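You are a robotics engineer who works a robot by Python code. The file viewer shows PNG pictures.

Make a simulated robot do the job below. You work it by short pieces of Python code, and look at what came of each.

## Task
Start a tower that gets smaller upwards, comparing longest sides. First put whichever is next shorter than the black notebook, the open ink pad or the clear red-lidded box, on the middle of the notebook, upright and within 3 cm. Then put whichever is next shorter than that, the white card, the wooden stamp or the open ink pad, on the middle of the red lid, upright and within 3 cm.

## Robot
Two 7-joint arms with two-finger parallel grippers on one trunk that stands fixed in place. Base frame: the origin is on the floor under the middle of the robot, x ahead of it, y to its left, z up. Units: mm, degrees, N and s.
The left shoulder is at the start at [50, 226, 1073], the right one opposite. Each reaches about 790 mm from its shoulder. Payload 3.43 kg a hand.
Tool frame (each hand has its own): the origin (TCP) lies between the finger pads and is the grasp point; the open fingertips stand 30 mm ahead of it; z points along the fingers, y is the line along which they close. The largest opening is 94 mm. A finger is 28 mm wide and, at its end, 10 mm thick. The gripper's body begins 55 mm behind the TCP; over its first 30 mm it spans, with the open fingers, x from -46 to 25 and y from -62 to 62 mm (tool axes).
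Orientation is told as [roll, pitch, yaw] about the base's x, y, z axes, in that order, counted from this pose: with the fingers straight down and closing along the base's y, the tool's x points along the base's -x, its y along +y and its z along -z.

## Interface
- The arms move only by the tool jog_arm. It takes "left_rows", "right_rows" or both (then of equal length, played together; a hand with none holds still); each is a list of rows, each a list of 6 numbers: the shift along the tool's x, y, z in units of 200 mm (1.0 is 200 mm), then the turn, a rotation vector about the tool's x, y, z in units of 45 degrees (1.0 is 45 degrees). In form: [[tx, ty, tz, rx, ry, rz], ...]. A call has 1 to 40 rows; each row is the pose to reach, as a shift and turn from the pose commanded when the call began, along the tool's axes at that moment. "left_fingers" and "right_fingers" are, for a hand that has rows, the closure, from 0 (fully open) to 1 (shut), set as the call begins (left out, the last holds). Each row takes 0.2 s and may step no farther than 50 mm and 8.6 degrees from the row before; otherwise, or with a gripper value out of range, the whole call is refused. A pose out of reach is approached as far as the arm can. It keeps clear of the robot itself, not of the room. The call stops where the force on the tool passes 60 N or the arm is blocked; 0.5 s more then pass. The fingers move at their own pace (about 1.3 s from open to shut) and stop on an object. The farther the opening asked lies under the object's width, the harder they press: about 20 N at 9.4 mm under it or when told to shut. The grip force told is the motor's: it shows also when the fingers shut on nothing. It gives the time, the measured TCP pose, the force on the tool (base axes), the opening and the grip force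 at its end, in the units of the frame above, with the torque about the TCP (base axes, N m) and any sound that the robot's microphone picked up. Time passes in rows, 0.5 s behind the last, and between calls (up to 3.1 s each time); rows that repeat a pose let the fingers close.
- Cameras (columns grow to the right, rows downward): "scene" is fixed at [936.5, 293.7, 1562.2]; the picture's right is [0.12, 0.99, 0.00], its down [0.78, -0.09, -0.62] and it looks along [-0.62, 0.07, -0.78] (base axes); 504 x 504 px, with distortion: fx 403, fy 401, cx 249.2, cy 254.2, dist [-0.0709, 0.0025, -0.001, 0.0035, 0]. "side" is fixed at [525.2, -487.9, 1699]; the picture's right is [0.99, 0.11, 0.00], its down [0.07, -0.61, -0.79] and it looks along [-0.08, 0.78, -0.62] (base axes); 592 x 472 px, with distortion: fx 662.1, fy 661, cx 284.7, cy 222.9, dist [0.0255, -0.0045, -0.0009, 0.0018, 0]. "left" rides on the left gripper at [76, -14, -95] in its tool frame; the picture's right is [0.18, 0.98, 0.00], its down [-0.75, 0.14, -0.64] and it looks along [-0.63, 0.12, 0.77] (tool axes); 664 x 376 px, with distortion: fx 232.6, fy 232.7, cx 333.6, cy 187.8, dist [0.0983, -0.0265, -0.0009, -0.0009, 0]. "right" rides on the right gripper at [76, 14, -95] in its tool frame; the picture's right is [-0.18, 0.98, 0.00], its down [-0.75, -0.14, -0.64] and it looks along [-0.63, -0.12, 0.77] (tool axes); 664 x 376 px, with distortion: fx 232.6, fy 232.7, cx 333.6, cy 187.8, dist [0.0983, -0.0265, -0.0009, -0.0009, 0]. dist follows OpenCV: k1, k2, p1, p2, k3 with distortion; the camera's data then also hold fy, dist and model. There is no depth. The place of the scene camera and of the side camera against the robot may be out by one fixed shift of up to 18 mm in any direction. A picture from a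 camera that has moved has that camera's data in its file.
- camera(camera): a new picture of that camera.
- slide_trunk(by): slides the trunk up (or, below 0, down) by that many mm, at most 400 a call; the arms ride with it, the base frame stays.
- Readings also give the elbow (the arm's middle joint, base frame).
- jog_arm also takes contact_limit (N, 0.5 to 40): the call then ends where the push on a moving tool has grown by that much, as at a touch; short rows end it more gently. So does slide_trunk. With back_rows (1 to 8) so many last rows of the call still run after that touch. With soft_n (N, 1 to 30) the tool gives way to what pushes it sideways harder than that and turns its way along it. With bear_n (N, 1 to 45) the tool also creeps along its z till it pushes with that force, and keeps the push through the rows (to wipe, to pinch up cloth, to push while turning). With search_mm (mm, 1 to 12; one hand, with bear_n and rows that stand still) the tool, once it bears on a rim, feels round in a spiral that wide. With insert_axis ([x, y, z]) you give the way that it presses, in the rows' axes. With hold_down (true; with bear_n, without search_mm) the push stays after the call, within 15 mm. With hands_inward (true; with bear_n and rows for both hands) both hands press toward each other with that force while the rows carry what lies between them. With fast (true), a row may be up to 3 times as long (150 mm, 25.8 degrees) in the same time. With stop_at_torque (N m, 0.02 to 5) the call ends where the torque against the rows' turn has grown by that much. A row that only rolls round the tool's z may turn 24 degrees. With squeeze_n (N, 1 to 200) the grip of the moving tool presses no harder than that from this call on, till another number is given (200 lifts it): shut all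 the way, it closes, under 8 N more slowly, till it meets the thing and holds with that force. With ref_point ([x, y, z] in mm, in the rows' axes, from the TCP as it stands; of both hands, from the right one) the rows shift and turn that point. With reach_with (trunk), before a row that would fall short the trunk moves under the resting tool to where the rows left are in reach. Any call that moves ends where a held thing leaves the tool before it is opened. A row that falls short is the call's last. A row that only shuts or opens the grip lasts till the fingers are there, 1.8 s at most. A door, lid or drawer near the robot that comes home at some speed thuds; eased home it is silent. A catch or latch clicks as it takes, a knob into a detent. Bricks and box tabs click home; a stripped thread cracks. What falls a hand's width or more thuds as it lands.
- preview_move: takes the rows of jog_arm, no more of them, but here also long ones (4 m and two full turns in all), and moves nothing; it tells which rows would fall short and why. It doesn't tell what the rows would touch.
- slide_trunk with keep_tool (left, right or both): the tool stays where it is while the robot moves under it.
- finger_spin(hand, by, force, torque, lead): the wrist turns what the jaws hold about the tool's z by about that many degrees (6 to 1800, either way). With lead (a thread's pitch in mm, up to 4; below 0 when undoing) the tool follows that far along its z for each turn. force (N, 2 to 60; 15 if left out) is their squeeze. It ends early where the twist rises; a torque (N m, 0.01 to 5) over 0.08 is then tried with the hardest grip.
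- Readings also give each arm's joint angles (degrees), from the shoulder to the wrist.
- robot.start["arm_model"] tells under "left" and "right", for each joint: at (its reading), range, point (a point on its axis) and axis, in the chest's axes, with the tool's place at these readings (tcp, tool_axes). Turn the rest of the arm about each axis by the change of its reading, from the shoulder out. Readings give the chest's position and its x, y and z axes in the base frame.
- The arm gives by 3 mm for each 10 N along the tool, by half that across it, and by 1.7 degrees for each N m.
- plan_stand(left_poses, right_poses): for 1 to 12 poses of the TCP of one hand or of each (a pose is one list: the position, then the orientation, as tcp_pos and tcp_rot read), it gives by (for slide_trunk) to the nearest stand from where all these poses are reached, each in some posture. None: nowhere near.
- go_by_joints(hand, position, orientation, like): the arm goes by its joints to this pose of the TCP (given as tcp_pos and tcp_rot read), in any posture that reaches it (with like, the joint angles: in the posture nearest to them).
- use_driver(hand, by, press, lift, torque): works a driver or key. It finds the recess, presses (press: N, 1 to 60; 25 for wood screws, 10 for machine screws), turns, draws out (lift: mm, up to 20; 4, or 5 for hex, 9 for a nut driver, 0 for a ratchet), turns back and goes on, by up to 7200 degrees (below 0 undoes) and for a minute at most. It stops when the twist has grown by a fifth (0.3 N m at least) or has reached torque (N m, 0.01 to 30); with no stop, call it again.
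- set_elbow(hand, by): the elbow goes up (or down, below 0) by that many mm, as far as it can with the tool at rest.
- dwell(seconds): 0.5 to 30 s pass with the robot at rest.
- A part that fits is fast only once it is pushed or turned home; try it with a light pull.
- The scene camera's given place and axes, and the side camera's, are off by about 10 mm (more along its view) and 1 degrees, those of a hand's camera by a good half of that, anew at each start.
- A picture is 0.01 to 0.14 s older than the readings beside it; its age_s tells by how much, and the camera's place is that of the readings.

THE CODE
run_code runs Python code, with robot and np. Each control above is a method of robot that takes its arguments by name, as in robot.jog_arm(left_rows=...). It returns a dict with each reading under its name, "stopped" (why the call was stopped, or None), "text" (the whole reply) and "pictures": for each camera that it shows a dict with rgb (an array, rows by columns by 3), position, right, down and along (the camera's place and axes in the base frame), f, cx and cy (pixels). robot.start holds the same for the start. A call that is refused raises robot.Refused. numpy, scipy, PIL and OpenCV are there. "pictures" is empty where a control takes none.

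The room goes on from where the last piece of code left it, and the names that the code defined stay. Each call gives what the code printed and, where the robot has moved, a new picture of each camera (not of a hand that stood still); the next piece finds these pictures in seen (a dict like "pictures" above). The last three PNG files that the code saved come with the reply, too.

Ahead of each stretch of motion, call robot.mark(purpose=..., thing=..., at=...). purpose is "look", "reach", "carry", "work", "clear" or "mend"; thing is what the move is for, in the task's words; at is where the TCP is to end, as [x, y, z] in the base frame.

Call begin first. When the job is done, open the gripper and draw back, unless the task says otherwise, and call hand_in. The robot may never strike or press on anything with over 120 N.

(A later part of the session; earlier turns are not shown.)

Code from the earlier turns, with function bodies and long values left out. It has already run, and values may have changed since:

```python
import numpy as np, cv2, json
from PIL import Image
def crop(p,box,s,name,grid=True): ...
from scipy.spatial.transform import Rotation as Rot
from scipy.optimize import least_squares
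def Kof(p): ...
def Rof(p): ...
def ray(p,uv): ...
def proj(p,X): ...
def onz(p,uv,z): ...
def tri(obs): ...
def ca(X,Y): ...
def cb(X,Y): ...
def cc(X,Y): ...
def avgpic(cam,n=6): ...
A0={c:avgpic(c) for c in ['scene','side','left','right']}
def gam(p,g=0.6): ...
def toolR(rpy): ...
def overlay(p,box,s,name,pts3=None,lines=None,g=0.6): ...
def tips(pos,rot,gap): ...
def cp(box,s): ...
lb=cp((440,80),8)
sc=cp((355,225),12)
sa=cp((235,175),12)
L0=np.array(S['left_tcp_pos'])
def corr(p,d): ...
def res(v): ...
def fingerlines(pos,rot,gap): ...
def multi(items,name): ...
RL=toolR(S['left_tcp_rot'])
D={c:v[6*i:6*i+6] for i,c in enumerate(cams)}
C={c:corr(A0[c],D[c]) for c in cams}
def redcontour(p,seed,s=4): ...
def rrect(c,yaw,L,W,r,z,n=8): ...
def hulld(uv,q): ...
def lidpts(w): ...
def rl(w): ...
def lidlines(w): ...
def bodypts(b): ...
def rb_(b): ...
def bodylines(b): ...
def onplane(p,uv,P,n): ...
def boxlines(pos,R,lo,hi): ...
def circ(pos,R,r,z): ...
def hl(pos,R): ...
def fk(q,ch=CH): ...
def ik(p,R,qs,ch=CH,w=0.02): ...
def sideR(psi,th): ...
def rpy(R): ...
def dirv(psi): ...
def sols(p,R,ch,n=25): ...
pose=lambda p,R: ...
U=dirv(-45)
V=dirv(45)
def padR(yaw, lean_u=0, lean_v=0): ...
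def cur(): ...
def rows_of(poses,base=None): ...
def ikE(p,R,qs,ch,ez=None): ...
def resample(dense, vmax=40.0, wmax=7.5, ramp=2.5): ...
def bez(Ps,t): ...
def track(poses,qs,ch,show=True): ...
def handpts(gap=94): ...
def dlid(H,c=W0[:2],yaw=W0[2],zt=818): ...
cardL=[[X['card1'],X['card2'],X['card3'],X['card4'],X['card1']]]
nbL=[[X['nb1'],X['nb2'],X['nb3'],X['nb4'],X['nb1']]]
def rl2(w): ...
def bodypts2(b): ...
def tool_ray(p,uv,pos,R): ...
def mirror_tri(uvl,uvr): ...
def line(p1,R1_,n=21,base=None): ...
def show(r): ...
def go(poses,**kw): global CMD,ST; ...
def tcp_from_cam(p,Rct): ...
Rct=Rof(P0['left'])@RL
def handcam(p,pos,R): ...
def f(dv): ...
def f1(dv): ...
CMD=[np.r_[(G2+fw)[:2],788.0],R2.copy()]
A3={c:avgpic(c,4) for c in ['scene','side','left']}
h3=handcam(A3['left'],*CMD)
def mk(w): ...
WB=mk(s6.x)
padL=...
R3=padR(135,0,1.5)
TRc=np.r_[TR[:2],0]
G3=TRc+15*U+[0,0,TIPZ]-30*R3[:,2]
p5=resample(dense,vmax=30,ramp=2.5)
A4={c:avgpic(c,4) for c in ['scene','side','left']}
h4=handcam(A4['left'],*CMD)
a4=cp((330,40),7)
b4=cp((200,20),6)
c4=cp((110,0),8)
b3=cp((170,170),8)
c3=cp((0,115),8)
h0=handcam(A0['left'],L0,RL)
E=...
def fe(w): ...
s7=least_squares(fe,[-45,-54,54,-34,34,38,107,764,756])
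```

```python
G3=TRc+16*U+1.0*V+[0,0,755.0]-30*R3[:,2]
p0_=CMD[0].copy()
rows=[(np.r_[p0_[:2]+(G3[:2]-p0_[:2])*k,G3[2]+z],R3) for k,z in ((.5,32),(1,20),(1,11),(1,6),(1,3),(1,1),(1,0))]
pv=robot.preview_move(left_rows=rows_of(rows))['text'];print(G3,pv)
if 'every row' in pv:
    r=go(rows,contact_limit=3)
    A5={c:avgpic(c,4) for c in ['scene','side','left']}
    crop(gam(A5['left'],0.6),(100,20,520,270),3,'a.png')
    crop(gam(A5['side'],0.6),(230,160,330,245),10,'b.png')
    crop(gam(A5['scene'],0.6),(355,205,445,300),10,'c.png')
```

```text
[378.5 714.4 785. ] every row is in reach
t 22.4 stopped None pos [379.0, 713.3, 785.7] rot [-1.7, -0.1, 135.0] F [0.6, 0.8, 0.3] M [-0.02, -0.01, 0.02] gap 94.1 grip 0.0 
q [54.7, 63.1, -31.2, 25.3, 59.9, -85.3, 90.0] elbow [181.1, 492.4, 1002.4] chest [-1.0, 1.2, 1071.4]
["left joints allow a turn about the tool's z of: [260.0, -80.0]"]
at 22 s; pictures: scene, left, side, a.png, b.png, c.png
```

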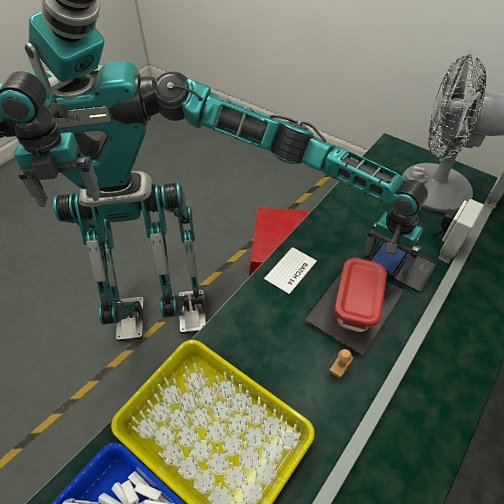

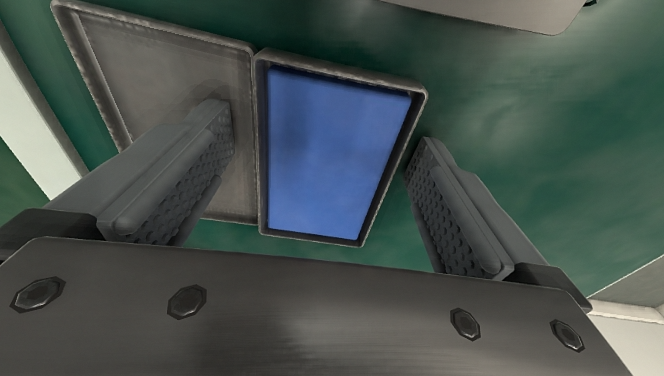

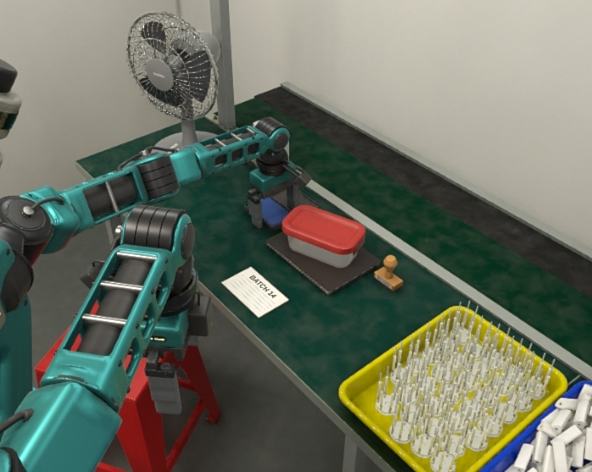

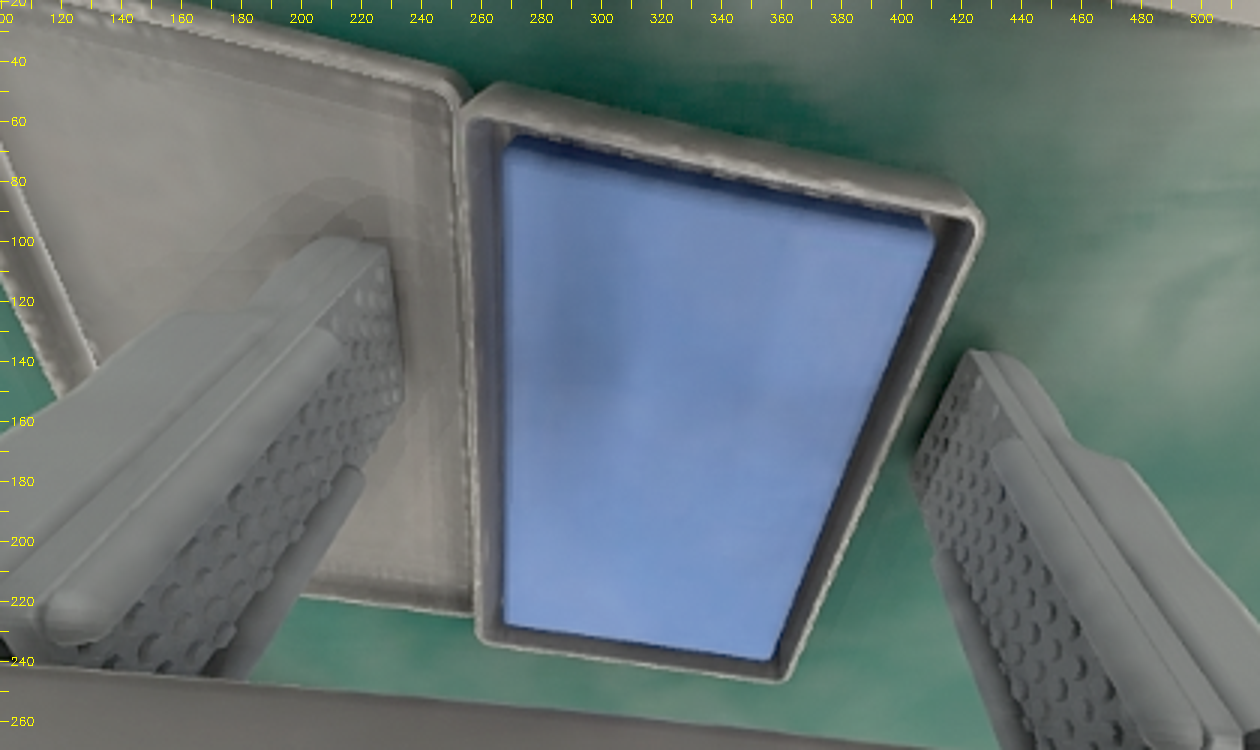

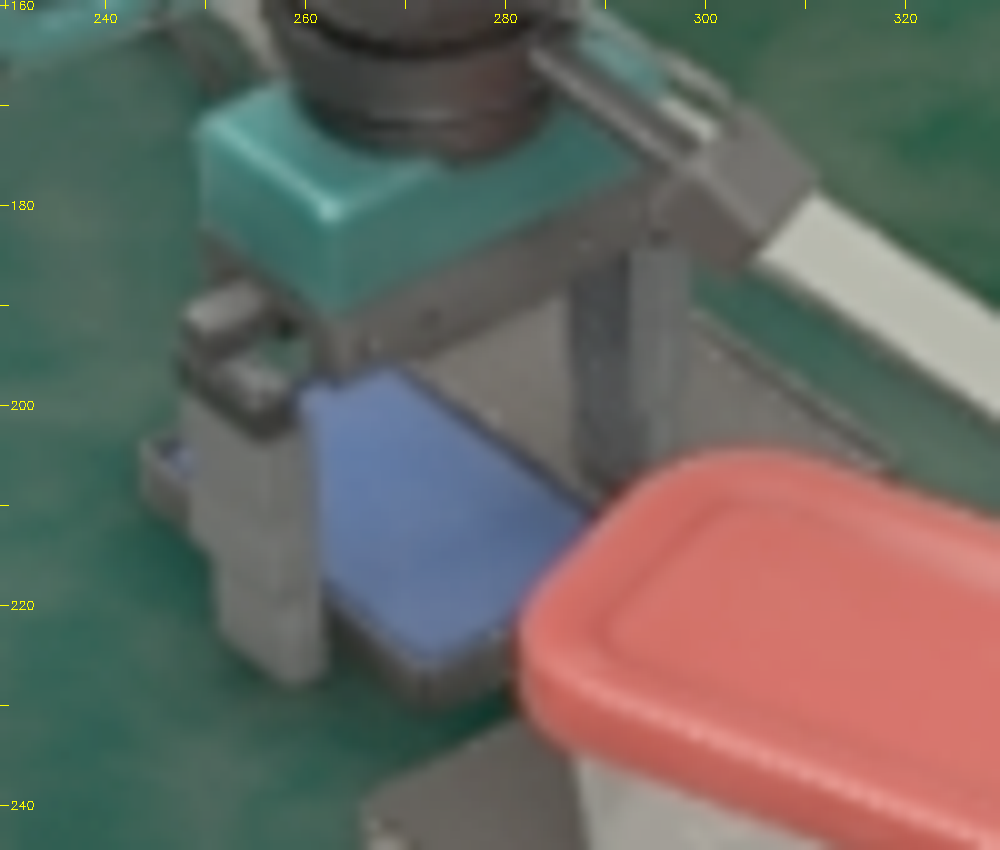

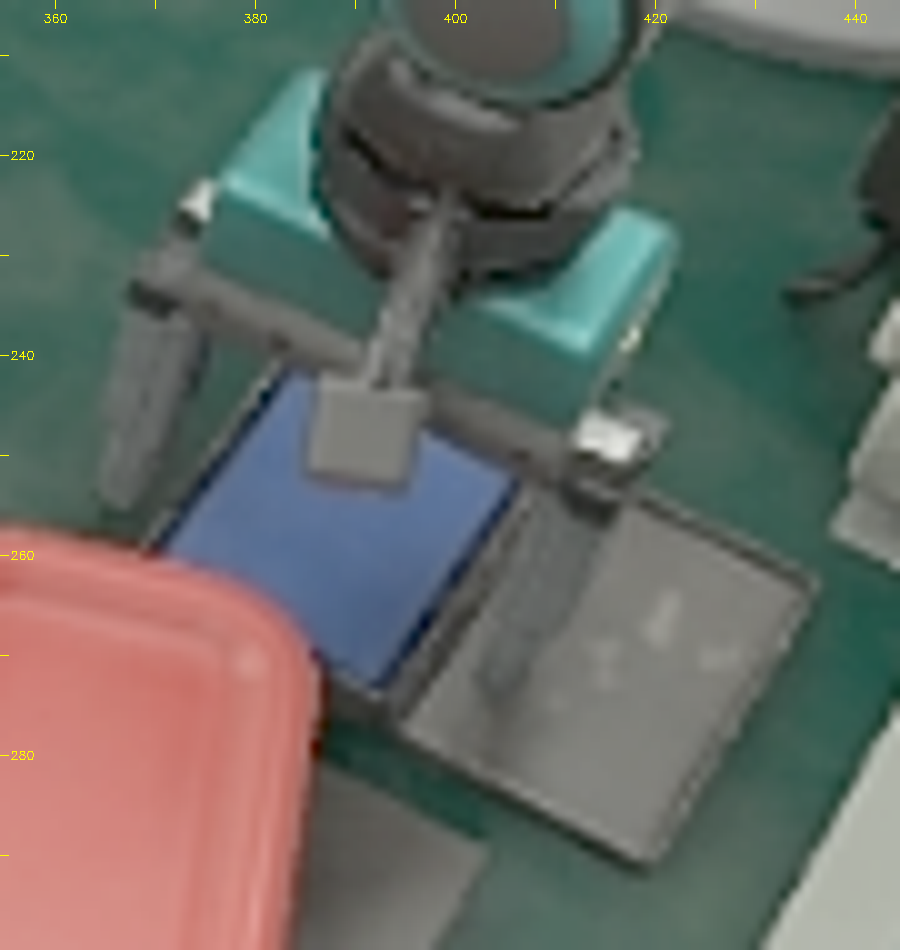

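```python
h5=handcam(A5['left'],*CMD);a5=cp((100,20),3)
E5=[(h5,a5(965,270),'t','v-'),(h5,a5(880,462),'t','v-'),(h5,a5(795,660),'t','v-'),
(h5,a5(520,120),'t','u+'),(h5,a5(720,163),'t','u+'),(h5,a5(940,211),'t','u+'),
(h5,a5(510,646),'t','u-'),(h5,a5(760,679),'t','u-'),
(h5,a5(464,150),'t','v+'),(h5,a5(472,400),'t','v+'),(h5,a5(479,610),'t','v+'),
(h5,a5(200,27),'l','u+'),(h5,a5(420,79),'l','u+'),(h5,a5(320,598),'l','u-'),(h5,a5(460,613),'l','u-'),
(h5,a5(5,285),'l','v+'),(h5,a5(55,385),'l','v+'),(h5,a5(455,150),'l','v-'),(h5,a5(465,400),'l','v-')]
Eall=list(E)
E=[e for e in Eall if e[0] is h4]+E5
s8=least_squares(fe,s7.x);print(s8.x,np.round(s8.fun,1))
# known size: solve the height from this one picture
E=E5
w=s7.x.copy()
def f9(k):
    yaw,uc,vc,zt,zl=k
    return fe([yaw,uc-53.6,uc+53.6,vc-34.3,vc+34.3,vc+37.5,vc+106.1,zt,zl])
s9=least_squares(f9,[-45,0,0,765,758]);print(s9.x,np.round(s9.fun,1))
```

```text
[-45.  -65.   50.1 -38.3  36.7  39.9 113.8 755.6 747.7] [ 0.5  0.7  0.6  0.4 -0.4 -0.5 -0.4 -0.4 -0.3 -0.5  0.2  0.7  0.3  0.6  0.8 -0.4 -0.4 -0.   0.  -0.5 -0.3 -0.6 -0.5 -0.3 -0.1  0.5  0.6 -1.1 -1.1
 -1.1  0.8  0.9  0.3  0.2  0.3 -0.7  0.   0.1  0.7  0.9 -0.6  0.4 -0.1 -0.2 -0.4  0.4  1.1]
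[-45.   -0.3  -0.8 764.2 756.8] [-0.8 -0.7 -0.7 -0.2 -0.1 -0.6  0.5  0.6  0.   0.7  0.7 -0.3 -0.1 -0.4  0.5 -0.1 -0.2  0.2  0.9  0. ]
at 22 s; pictures: none, as the robot has not moved
```

```python
R3b=padR(135,0,1.0)
tip=G3+30*R3[:,2]
G3b=tip-0.5*V+[0,0,-2.5]-30*R3b[:,2]
r=go([((G3+G3b)/2,R3b),(G3b,R3b)],contact_limit=3)
if r['stopped'] is None:
    r=go([cur()]*4,left_fingers=1.0)
    A6={c:avgpic(c,2) for c in ['left']}
    crop(gam(A6['left'],0.6),(40,0,520,270),2,'a.png')
```

```text
t 23.3 stopped None pos [379.3, 713.9, 783.1] rot [-1.0, -0.1, 135.0] F [0.4, -0.3, 0.1] M [0.0, 0.03, 0.02] gap 94.1 grip 0.1 
q [56.4, 62.0, -31.8, 22.8, 58.9, -85.3, 89.0] elbow [185.3, 487.2, 1003.6] chest [-0.9, 1.1, 1071.4]
["left joints allow a turn about the tool's z of: [260.0, -80.0]"]
t 24.6 stopped None pos [378.8, 713.9, 783.0] rot [-1.2, -0.1, 134.9] F [0.1, -0.3, 0.5] M [0.0, -0.02, 0.03] gap 75.7 grip 19.5 
q [55.7, 62.3, -31.5, 23.6, 59.1, -85.3, 89.2] elbow [185.4, 492.3, 1001.7] chest [-1.0, 1.2, 1071.3]
["left joints allow a turn about the tool's z of: [260.0, -80.0]"]
at 25 s; pictures: scene, left, side, a.png
```

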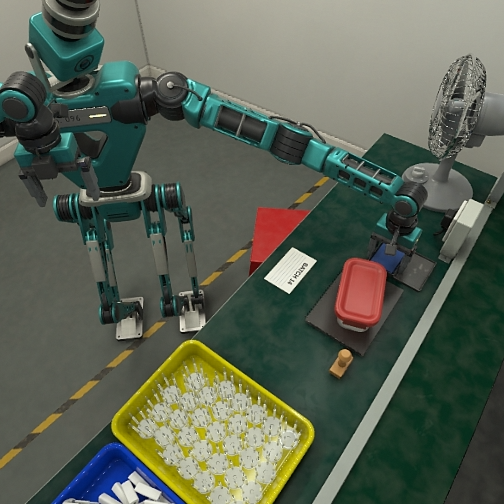

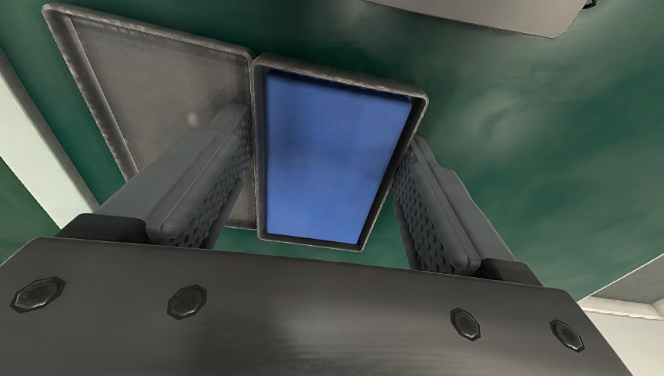

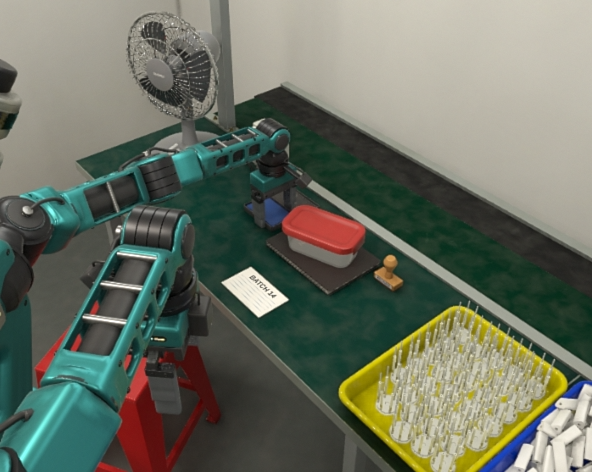

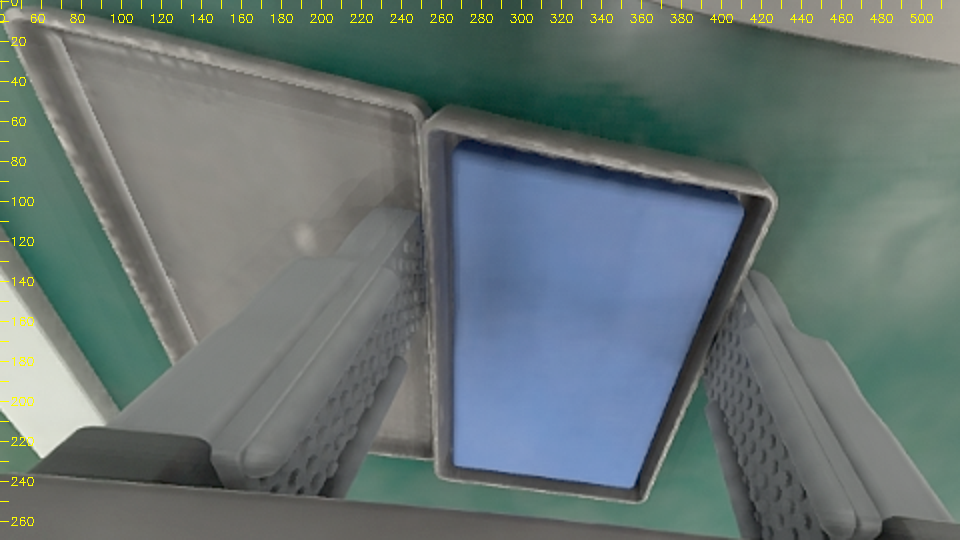

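```python
ROT=WB[2]-45.0
Rz=lambda a:Rot.from_euler('z',a,degrees=True).as_matrix()
PADC=TRc+(-0.5)*U+35.3*V          # middle of the open pad, on the bench
offp=(G3b-PADC)*[1,1,0]
R4=Rz(ROT)@R3b
G4=np.r_[WB[:2],0]+Rz(ROT)@offp+[0,0,G3b[2]+(WB[6]-750.0)]
print(ROT,G4)
robot.mark(purpose='carry',thing='the open ink pad',at=[float(x) for x in G4])
LIFT2=G3b+[-5,-6,32]
r=go(resample([(bez([G3b,G3b+[0,0,18],LIFT2],t),R3b) for t in np.linspace(0,1,21)],vmax=10,ramp=2))
pl=robot.camera(camera='left')['pictures']['left']
Image.fromarray(np.r_[gam(A6['left'])['rgb'][:270],gam(pl)['rgb'][:270]]).save('a.png')
```

```text
-69.76016180464589 [457.1 598.2 863.3]
t 26.3 stopped None pos [373.0, 708.5, 813.1] rot [-1.1, 0.0, 134.9] F [0.5, -0.5, -1.0] M [-0.02, 0.0, 0.02] gap 75.7 grip 19.5 
q [50.1, 67.4, -28.8, 35.5, 62.7, -90.4, 94.8] elbow [158.3, 503.7, 1007.6] chest [-1.0, 1.3, 1071.4]
["left joints allow a turn about the tool's z of: [260.0, -80.0]"]
at 26 s; pictures: scene, left, side, a.png
```

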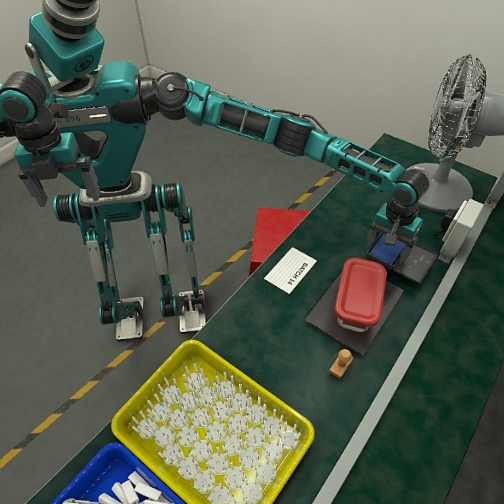

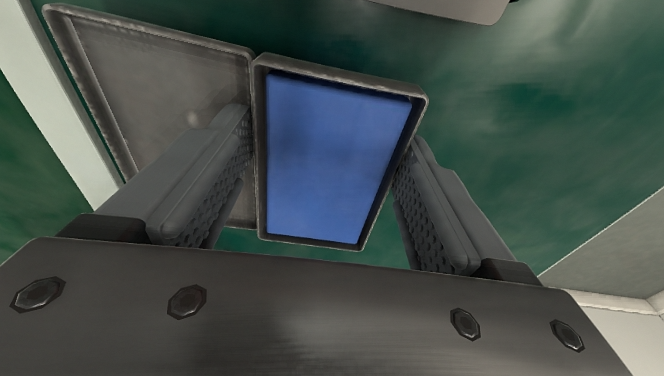

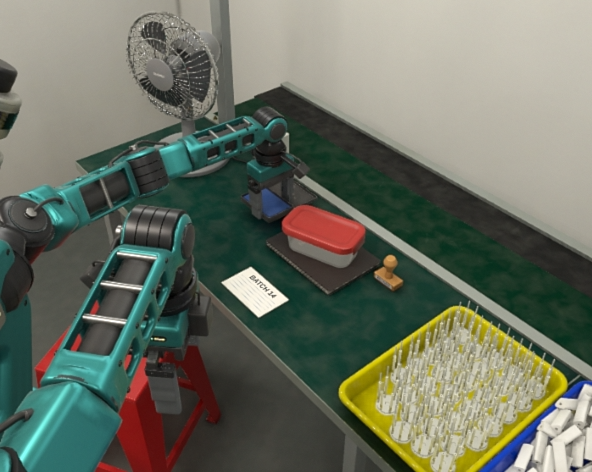

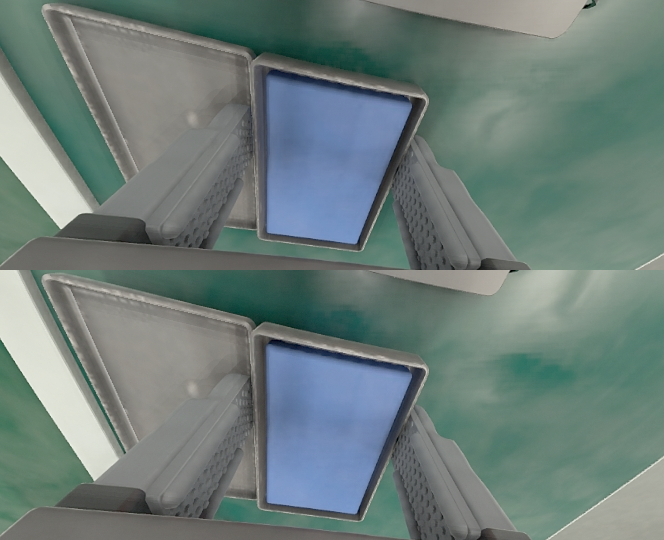

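```python
padw=np.array([TRc+a*U+b*V+[0,0,750] for a in np.linspace(-55,54,9) for b in np.linspace(-36,107,11)])
padt=(padw-G3b)@R3b
HOV4=G4+[0,0,13]
dense=[]
for t in np.linspace(0,1,81):
    s=np.clip((t-0.15)/0.75,0,1);s=s*s*(3-2*s)
    dense.append((bez([LIFT2,LIFT2+[-12,-10,85],LIFT2+[5,-35,105],HOV4+[-8,10,40],HOV4],t),Rz(ROT*s)@R3b))
cl=[dlid(np.r_[p+padt@R.T,p+handpts(76)@R.T],WB[:2],WB[2],WB[6]) for p,R in dense]
p6=resample(dense,vmax=24,wmax=6.5,ramp=3)
pv=robot.preview_move(left_rows=rows_of(p6+[(G4,R4)]))['text']
print(np.round(cl[::4]),max(p[2] for p,_ in dense),len(p6),pv)
if 'every row' in pv and min(cl)>11:
    r=go(p6)
    A7={c:avgpic(c,3) for c in ['scene','side','left']}
    C7={c:corr(A7[c],D[c]) for c in ('scene','side')}
    want=[np.r_[q,q[:1]] for q in [rrect(WB[:2],WB[2],143,108.5,3,WB[6]+13+6)]]
    overlay(C7['scene'],(310,200,420,340),7,'a.png',lines=lidlines(WB)+want)
    overlay(C7['side'],(260,140,390,280),7,'b.png',lines=lidlines(WB)+want)
    overlay(handcam(A7['left'],*CMD),(0,0,560,270),2,'c.png',lines=lidlines(WB)+want)
```

```text
[29. 30. 28. 25. 22. 21. 24. 29. 34. 38. 41. 43. 44. 43. 42. 40. 37. 32. 27. 20. 13.] 907.048178611549 17 every row is in reach
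t 30.0 stopped None pos [456.3, 597.1, 875.9] rot [-1.1, -0.1, 65.4] F [-0.4, 0.5, 0.2] M [-0.02, 0.02, -0.02] gap 75.7 grip 19.6 
q [59.5, 63.5, -36.2, 54.8, 64.6, -101.9, 47.7] elbow [184.3, 490.8, 1009.9] chest [0.9, 0.2, 1070.6]
["left joints allow a turn about the tool's z of: [220.0, -130.0]"]
at 30 s; pictures: scene, left, side, a.png, b.png, c.png
```

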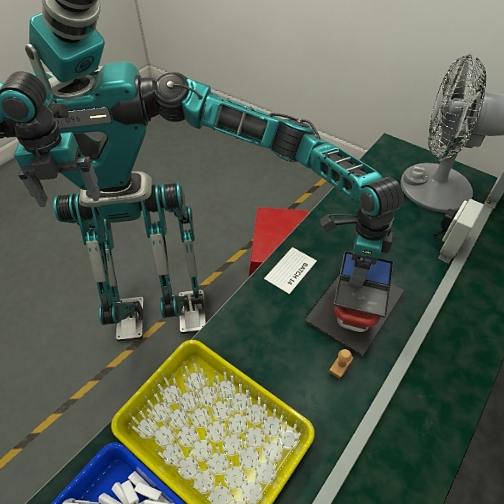

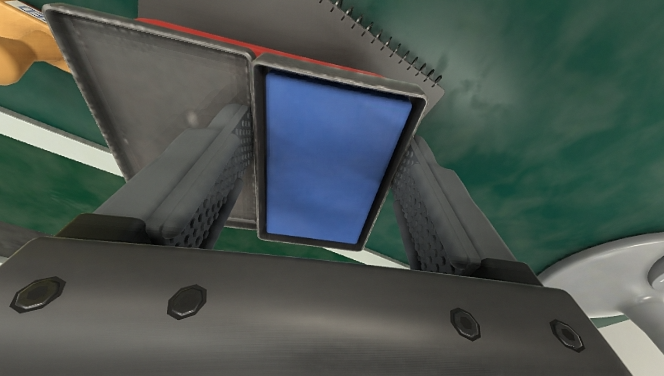

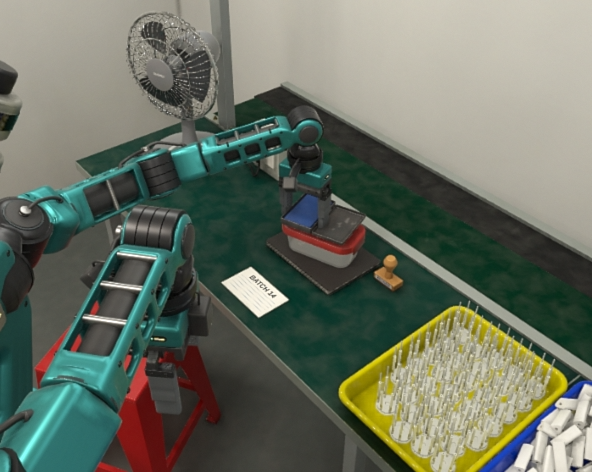

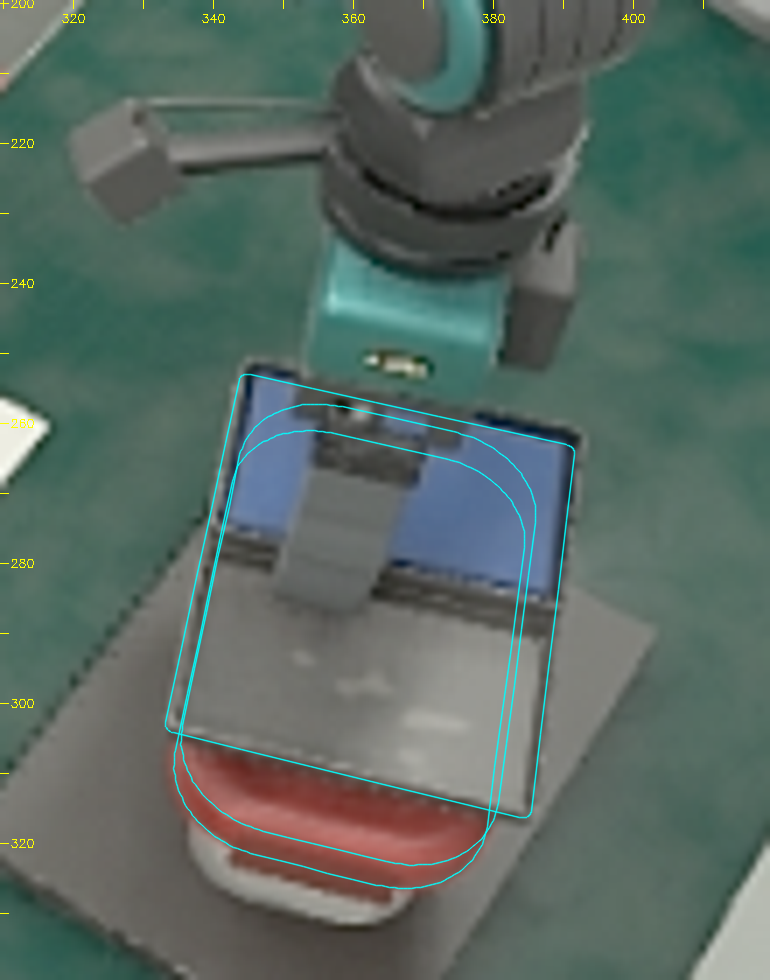

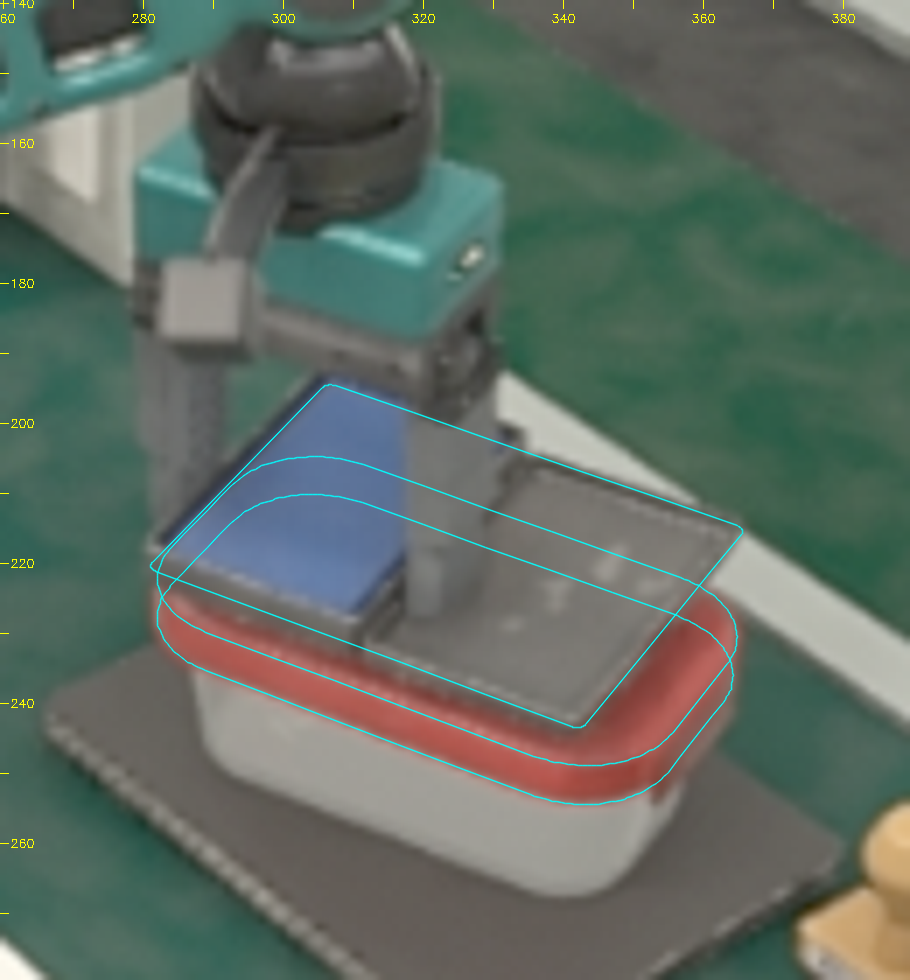

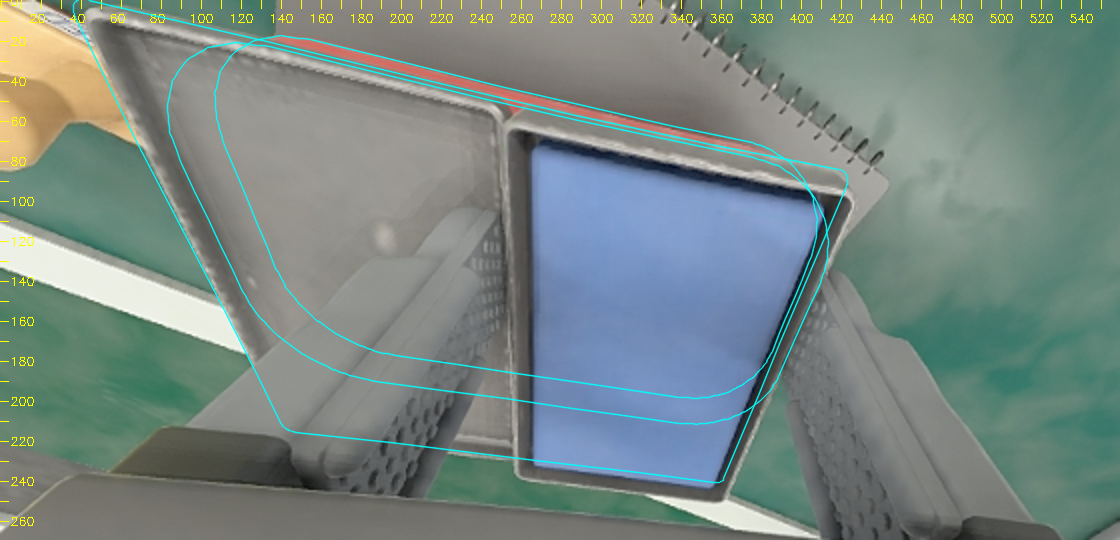

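```python
fw2=12*dirv(WB[2])
rows=[(G4+fw2*k+[0,0,z],R4) for k,z in ((.5,10),(.9,7),(1,4.5),(1,2.5),(1,1),(1,-0.5),(1,-2),(1,-3.5),(1,-5),(1,-6.5))]
r=go(rows,contact_limit=2.5)
A8={c:avgpic(c,3) for c in ['scene','side','left']}
crop(gam(A8['side']),(260,160,390,280),8,'a.png')
Image.fromarray(np.r_[gam(A7['left'])['rgb'][:270],gam(A8['left'])['rgb'][:270]]).save('b.png')
```

```text
t 32.1 stopped stopped in row 8 (left hand): the force on the tool changed by as much as was asked; the commanded pose now lies on the row's line, as far along as the tool got pos [467.7, 592.7, 864.2] rot [-1.1, -0.1, 65.4] F [0.7, -0.6, 1.2] M [0.04, 0.0, 0.01] gap 75.7 grip 20.4 
q [60.4, 60.8, -36.9, 51.8, 62.8, -100.3, 47.1] elbow [195.8, 484.6, 1006.5] chest [0.8, 0.1, 1070.6]
["left joints allow a turn about the tool's z of: [220.0, -130.0]", "stopped in row 8 (left hand): the force on the tool changed by as much as was asked; the commanded pose now lies on the row's line, as far along as the tool got"]
at 32 s; pictures: scene, left, side, a.png, b.png
```

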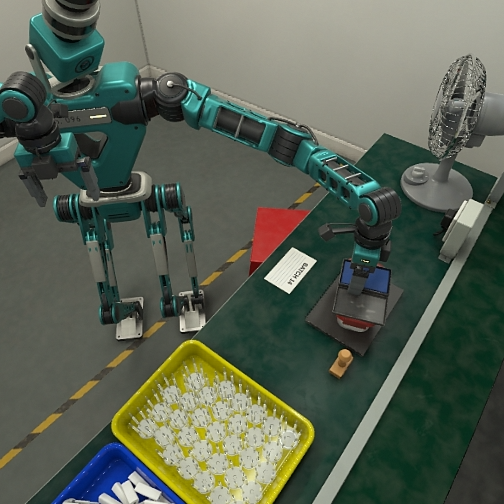

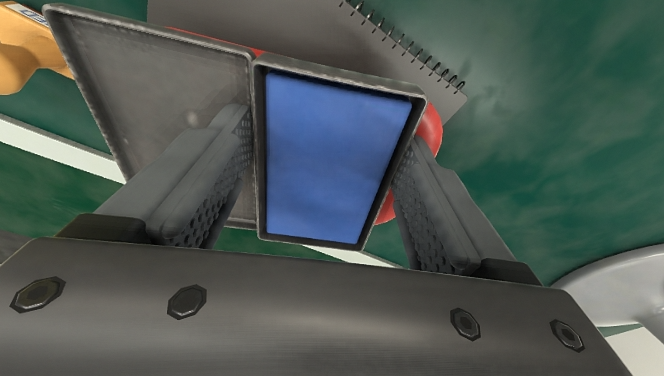

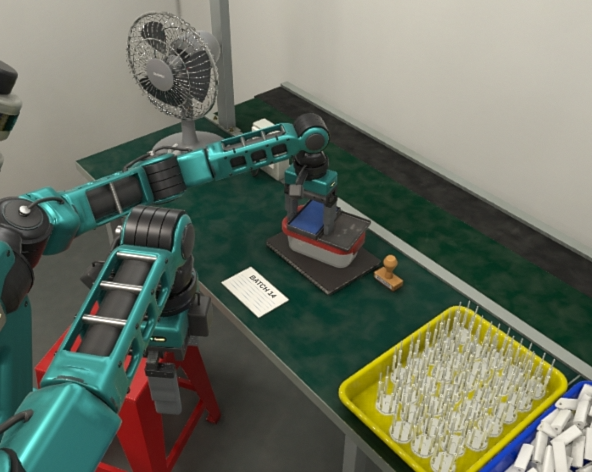

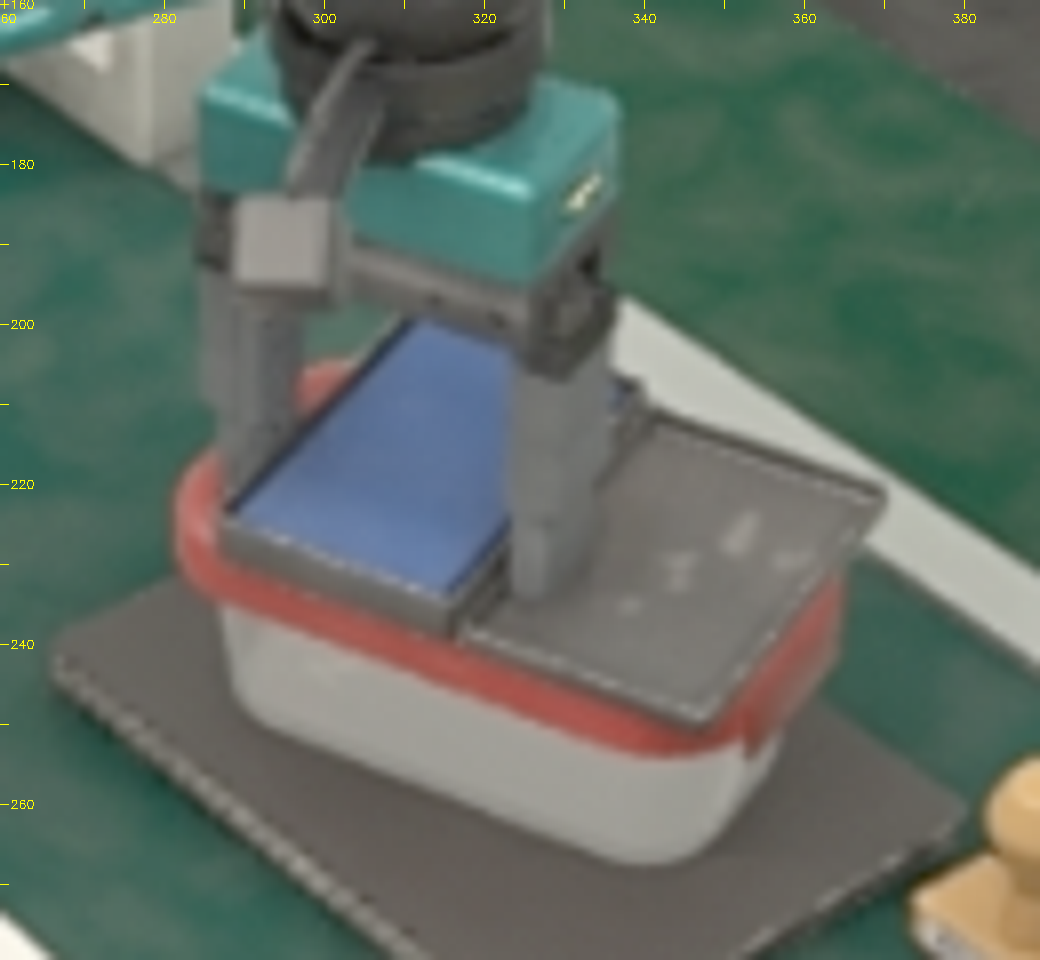

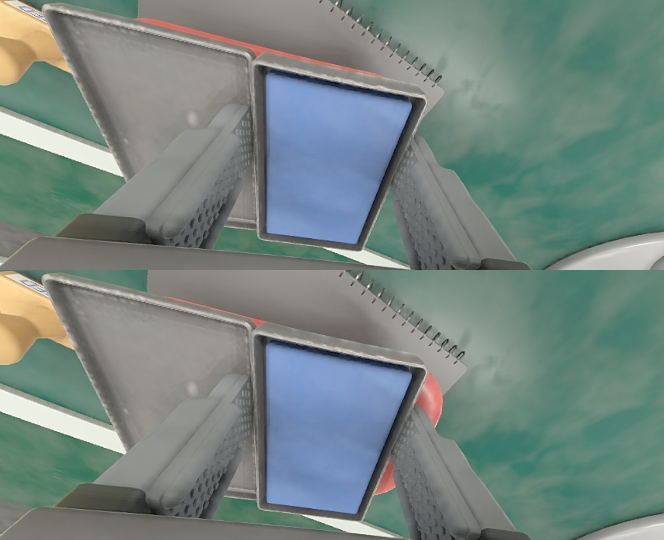

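```python
CMD=[np.r_[(G4+fw2)[:2],863.5],R4.copy()]
p0_=CMD[0].copy();END=np.array([365,495,960.])
robot.mark(purpose='clear',thing='the open ink pad',at=[float(x) for x in END])
rows=[cur()]*3+resample([(bez([p0_,p0_+[0,0,55],p0_+[-5,-5,92],END],t),R4) for t in np.linspace(0,1,41)],vmax=28,ramp=3)
pv=robot.preview_move(left_rows=rows_of(rows))['text'];print(len(rows),pv)
if 'every row' in pv:
    r=go(rows,left_fingers=0.0)
    A9={c:avgpic(c,4) for c in ['scene','side','left']}
    C9={c:corr(A9[c],D[c]) for c in ('scene','side')}
    overlay(C9['scene'],(255,225,425,390),6,'a.png',lines=nbL+cardL)
    overlay(C9['side'],(210,170,410,325),6,'b.png',lines=nbL+cardL)
```

```text
14 every row is in reach
t 35.7 stopped None pos [364.9, 492.8, 961.1] rot [-1.1, -0.2, 65.4] F [-0.2, -0.9, -0.4] M [0.0, 0.01, 0.01] gap 93.9 grip 0.0 
q [46.7, 87.2, -30.8, 99.1, 90.8, -105.0, 76.5] elbow [78.8, 530.1, 1067.7] chest [-1.1, -0.0, 1073.5]
["left joints allow a turn about the tool's z of: [240.0, -90.0]"]
at 36 s; pictures: scene, left, side, a.png, b.png
```

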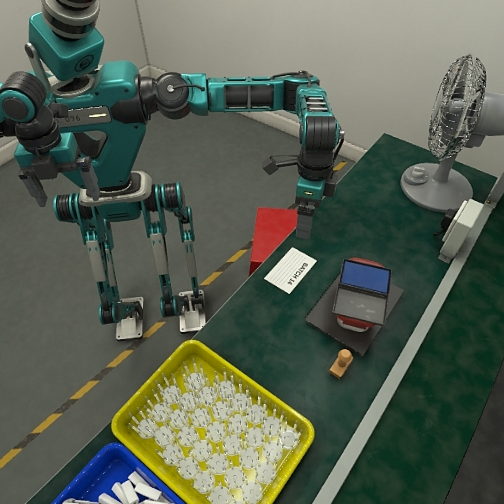

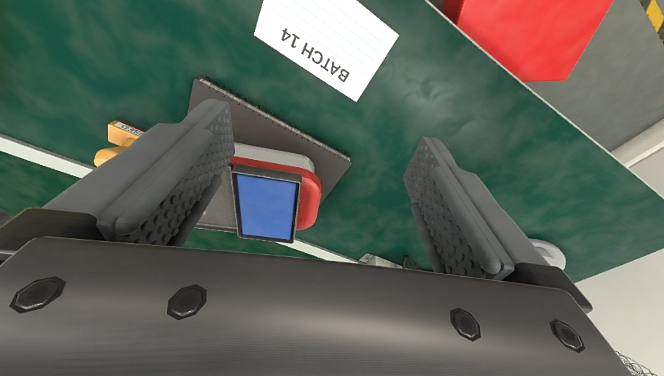

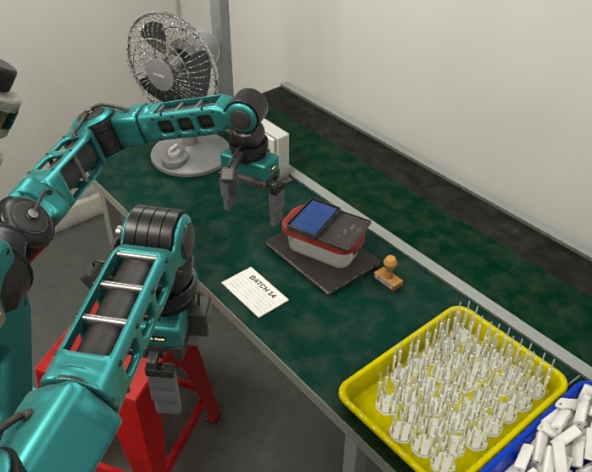

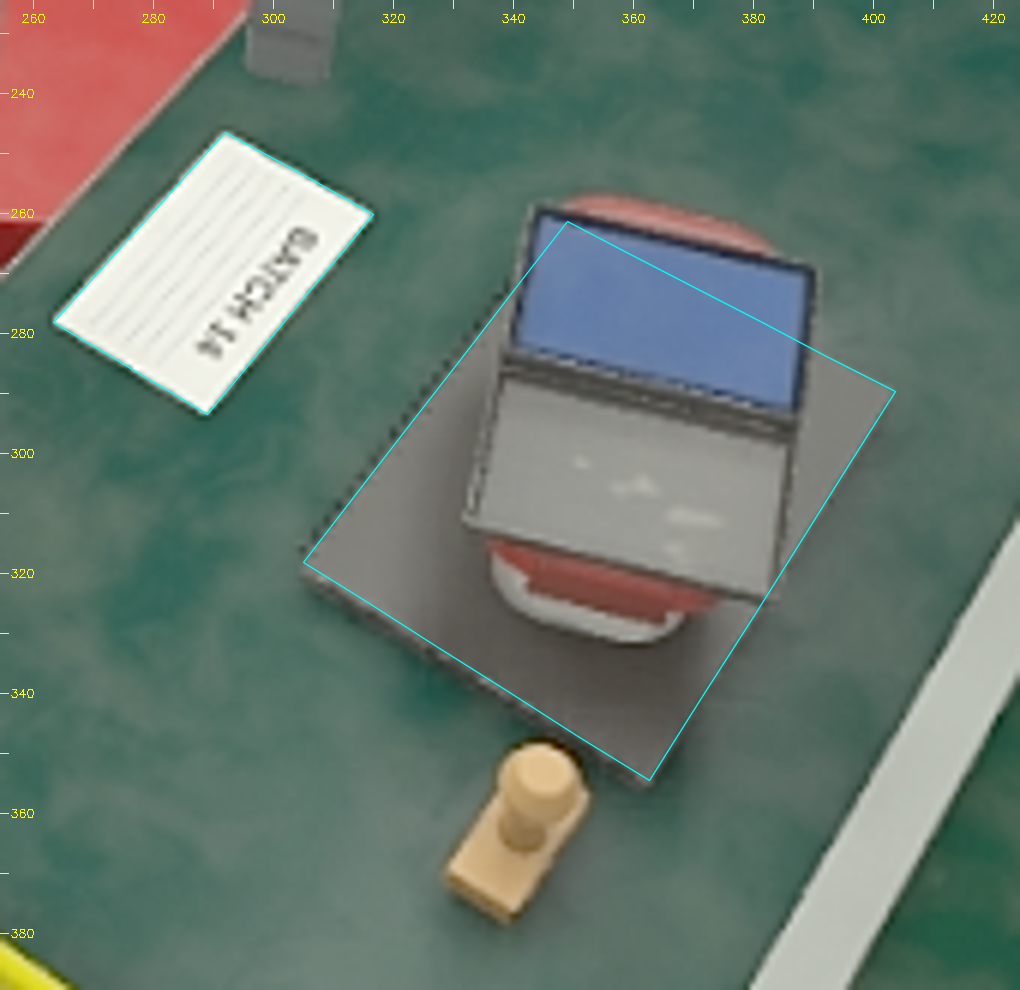

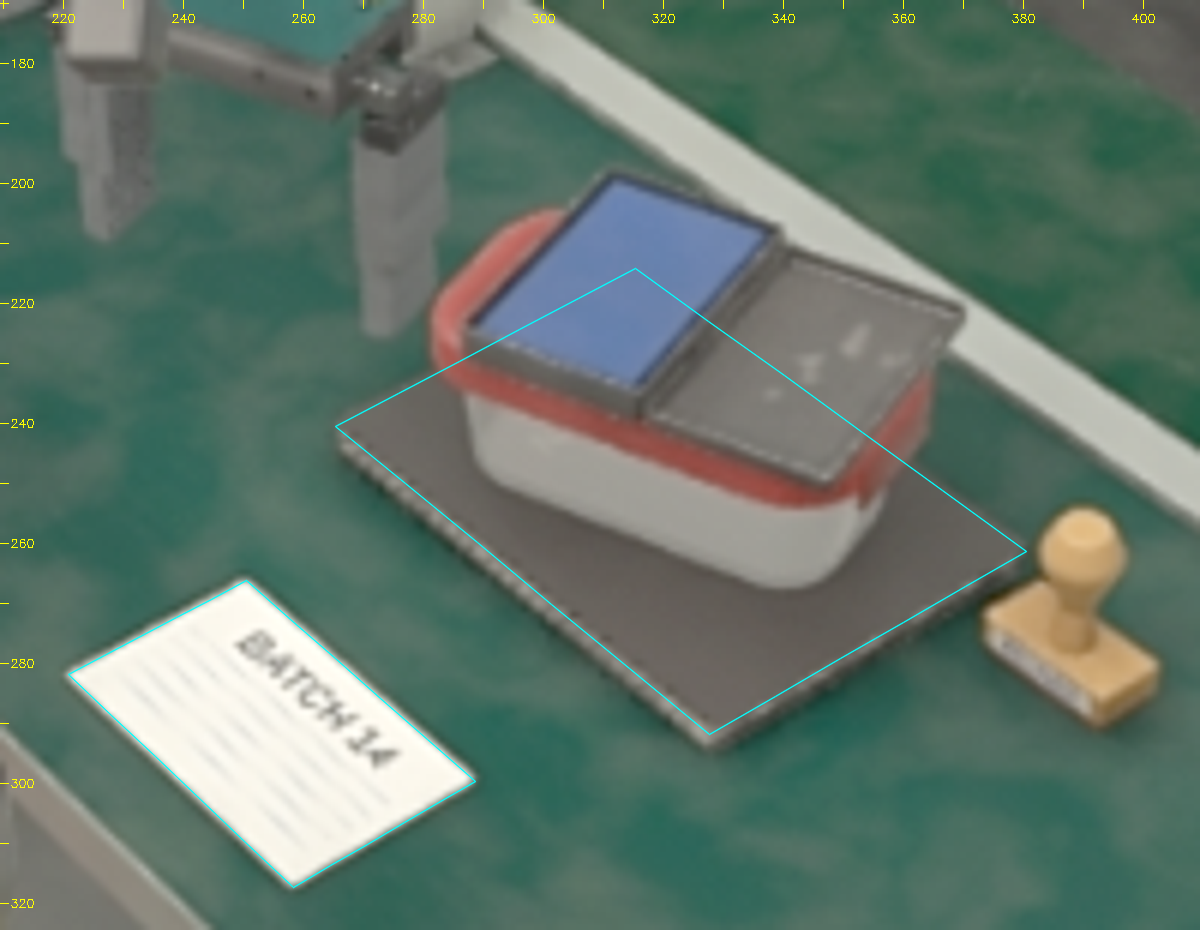

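```python
e1=cp((255,225),6);e2=cp((210,170),6)
cs=[tri([(C9['scene'],e1(*a)),(C9['side'],e2(*b))]) for a,b in [((533,201),(464,327)),((820,267),(610,168)),((777,603),(967,311)),((463,520),(828,483))]]
for c_ in cs: print(c_)
pc=np.mean([c_[0] for c_ in cs],0);print('pad middle',pc,'off lid middle',np.linalg.norm(pc[:2]-WB[:2]))
print('pad sides',np.linalg.norm(cs[0][0]-cs[3][0]),np.linalg.norm(cs[0][0]-cs[1][0]))
overlay(C9['side'],(265,185,385,285),8,'a.png',lines=lidlines(WB))
dd=np.abs(A9['side']['rgb'].astype(int)-A0['side']['rgb']).max(2)
Image.fromarray(np.clip(dd*4,0,255).astype(np.uint8)).save('b.png')
```

```text
(array([421.8, 574.4, 846.3]), [0.8, 0.8])
(array([465.2, 673.9, 844.2]), [0.1, 0.1])
(array([594.8, 615.3, 835.3]), [0.4, 0.4])
(array([549. , 515.7, 837.6]), [0.2, 0.2])
pad middle [507.7 594.8 840.9] off lid middle 12.182357481514051
pad sides 140.3160221578815 108.585089912418
at 36 s; pictures: a.png, b.png
```

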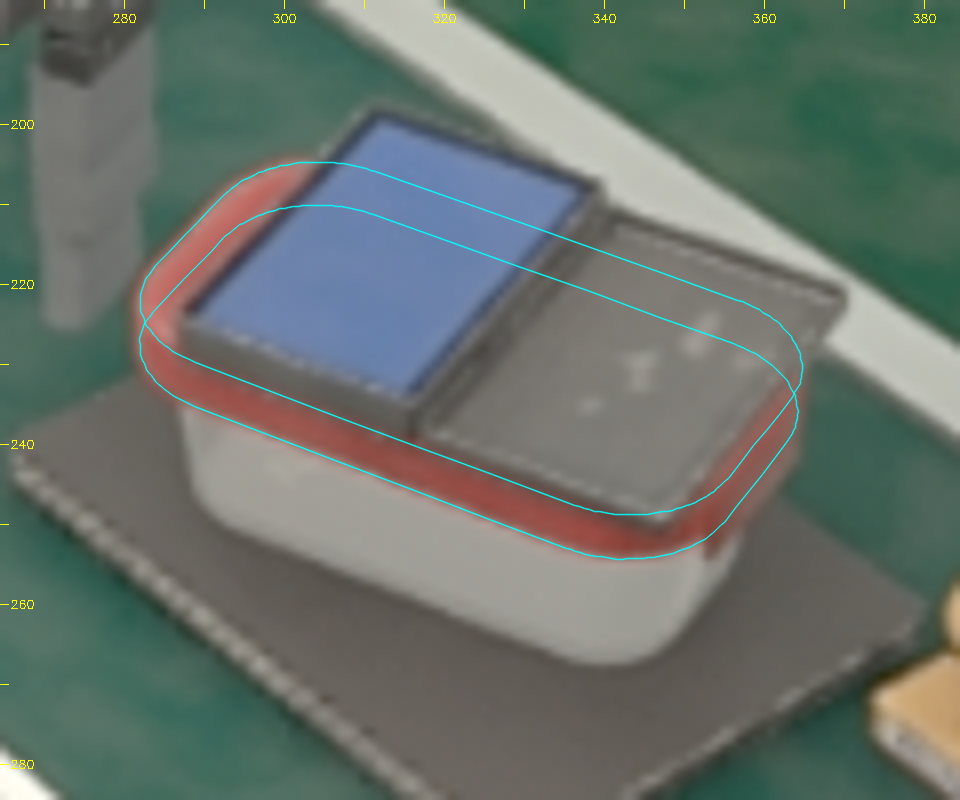

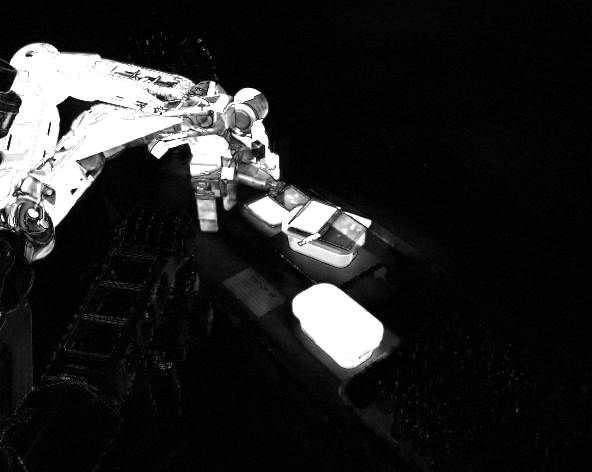

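Request:
hand_in()

```text
Handed in.
```

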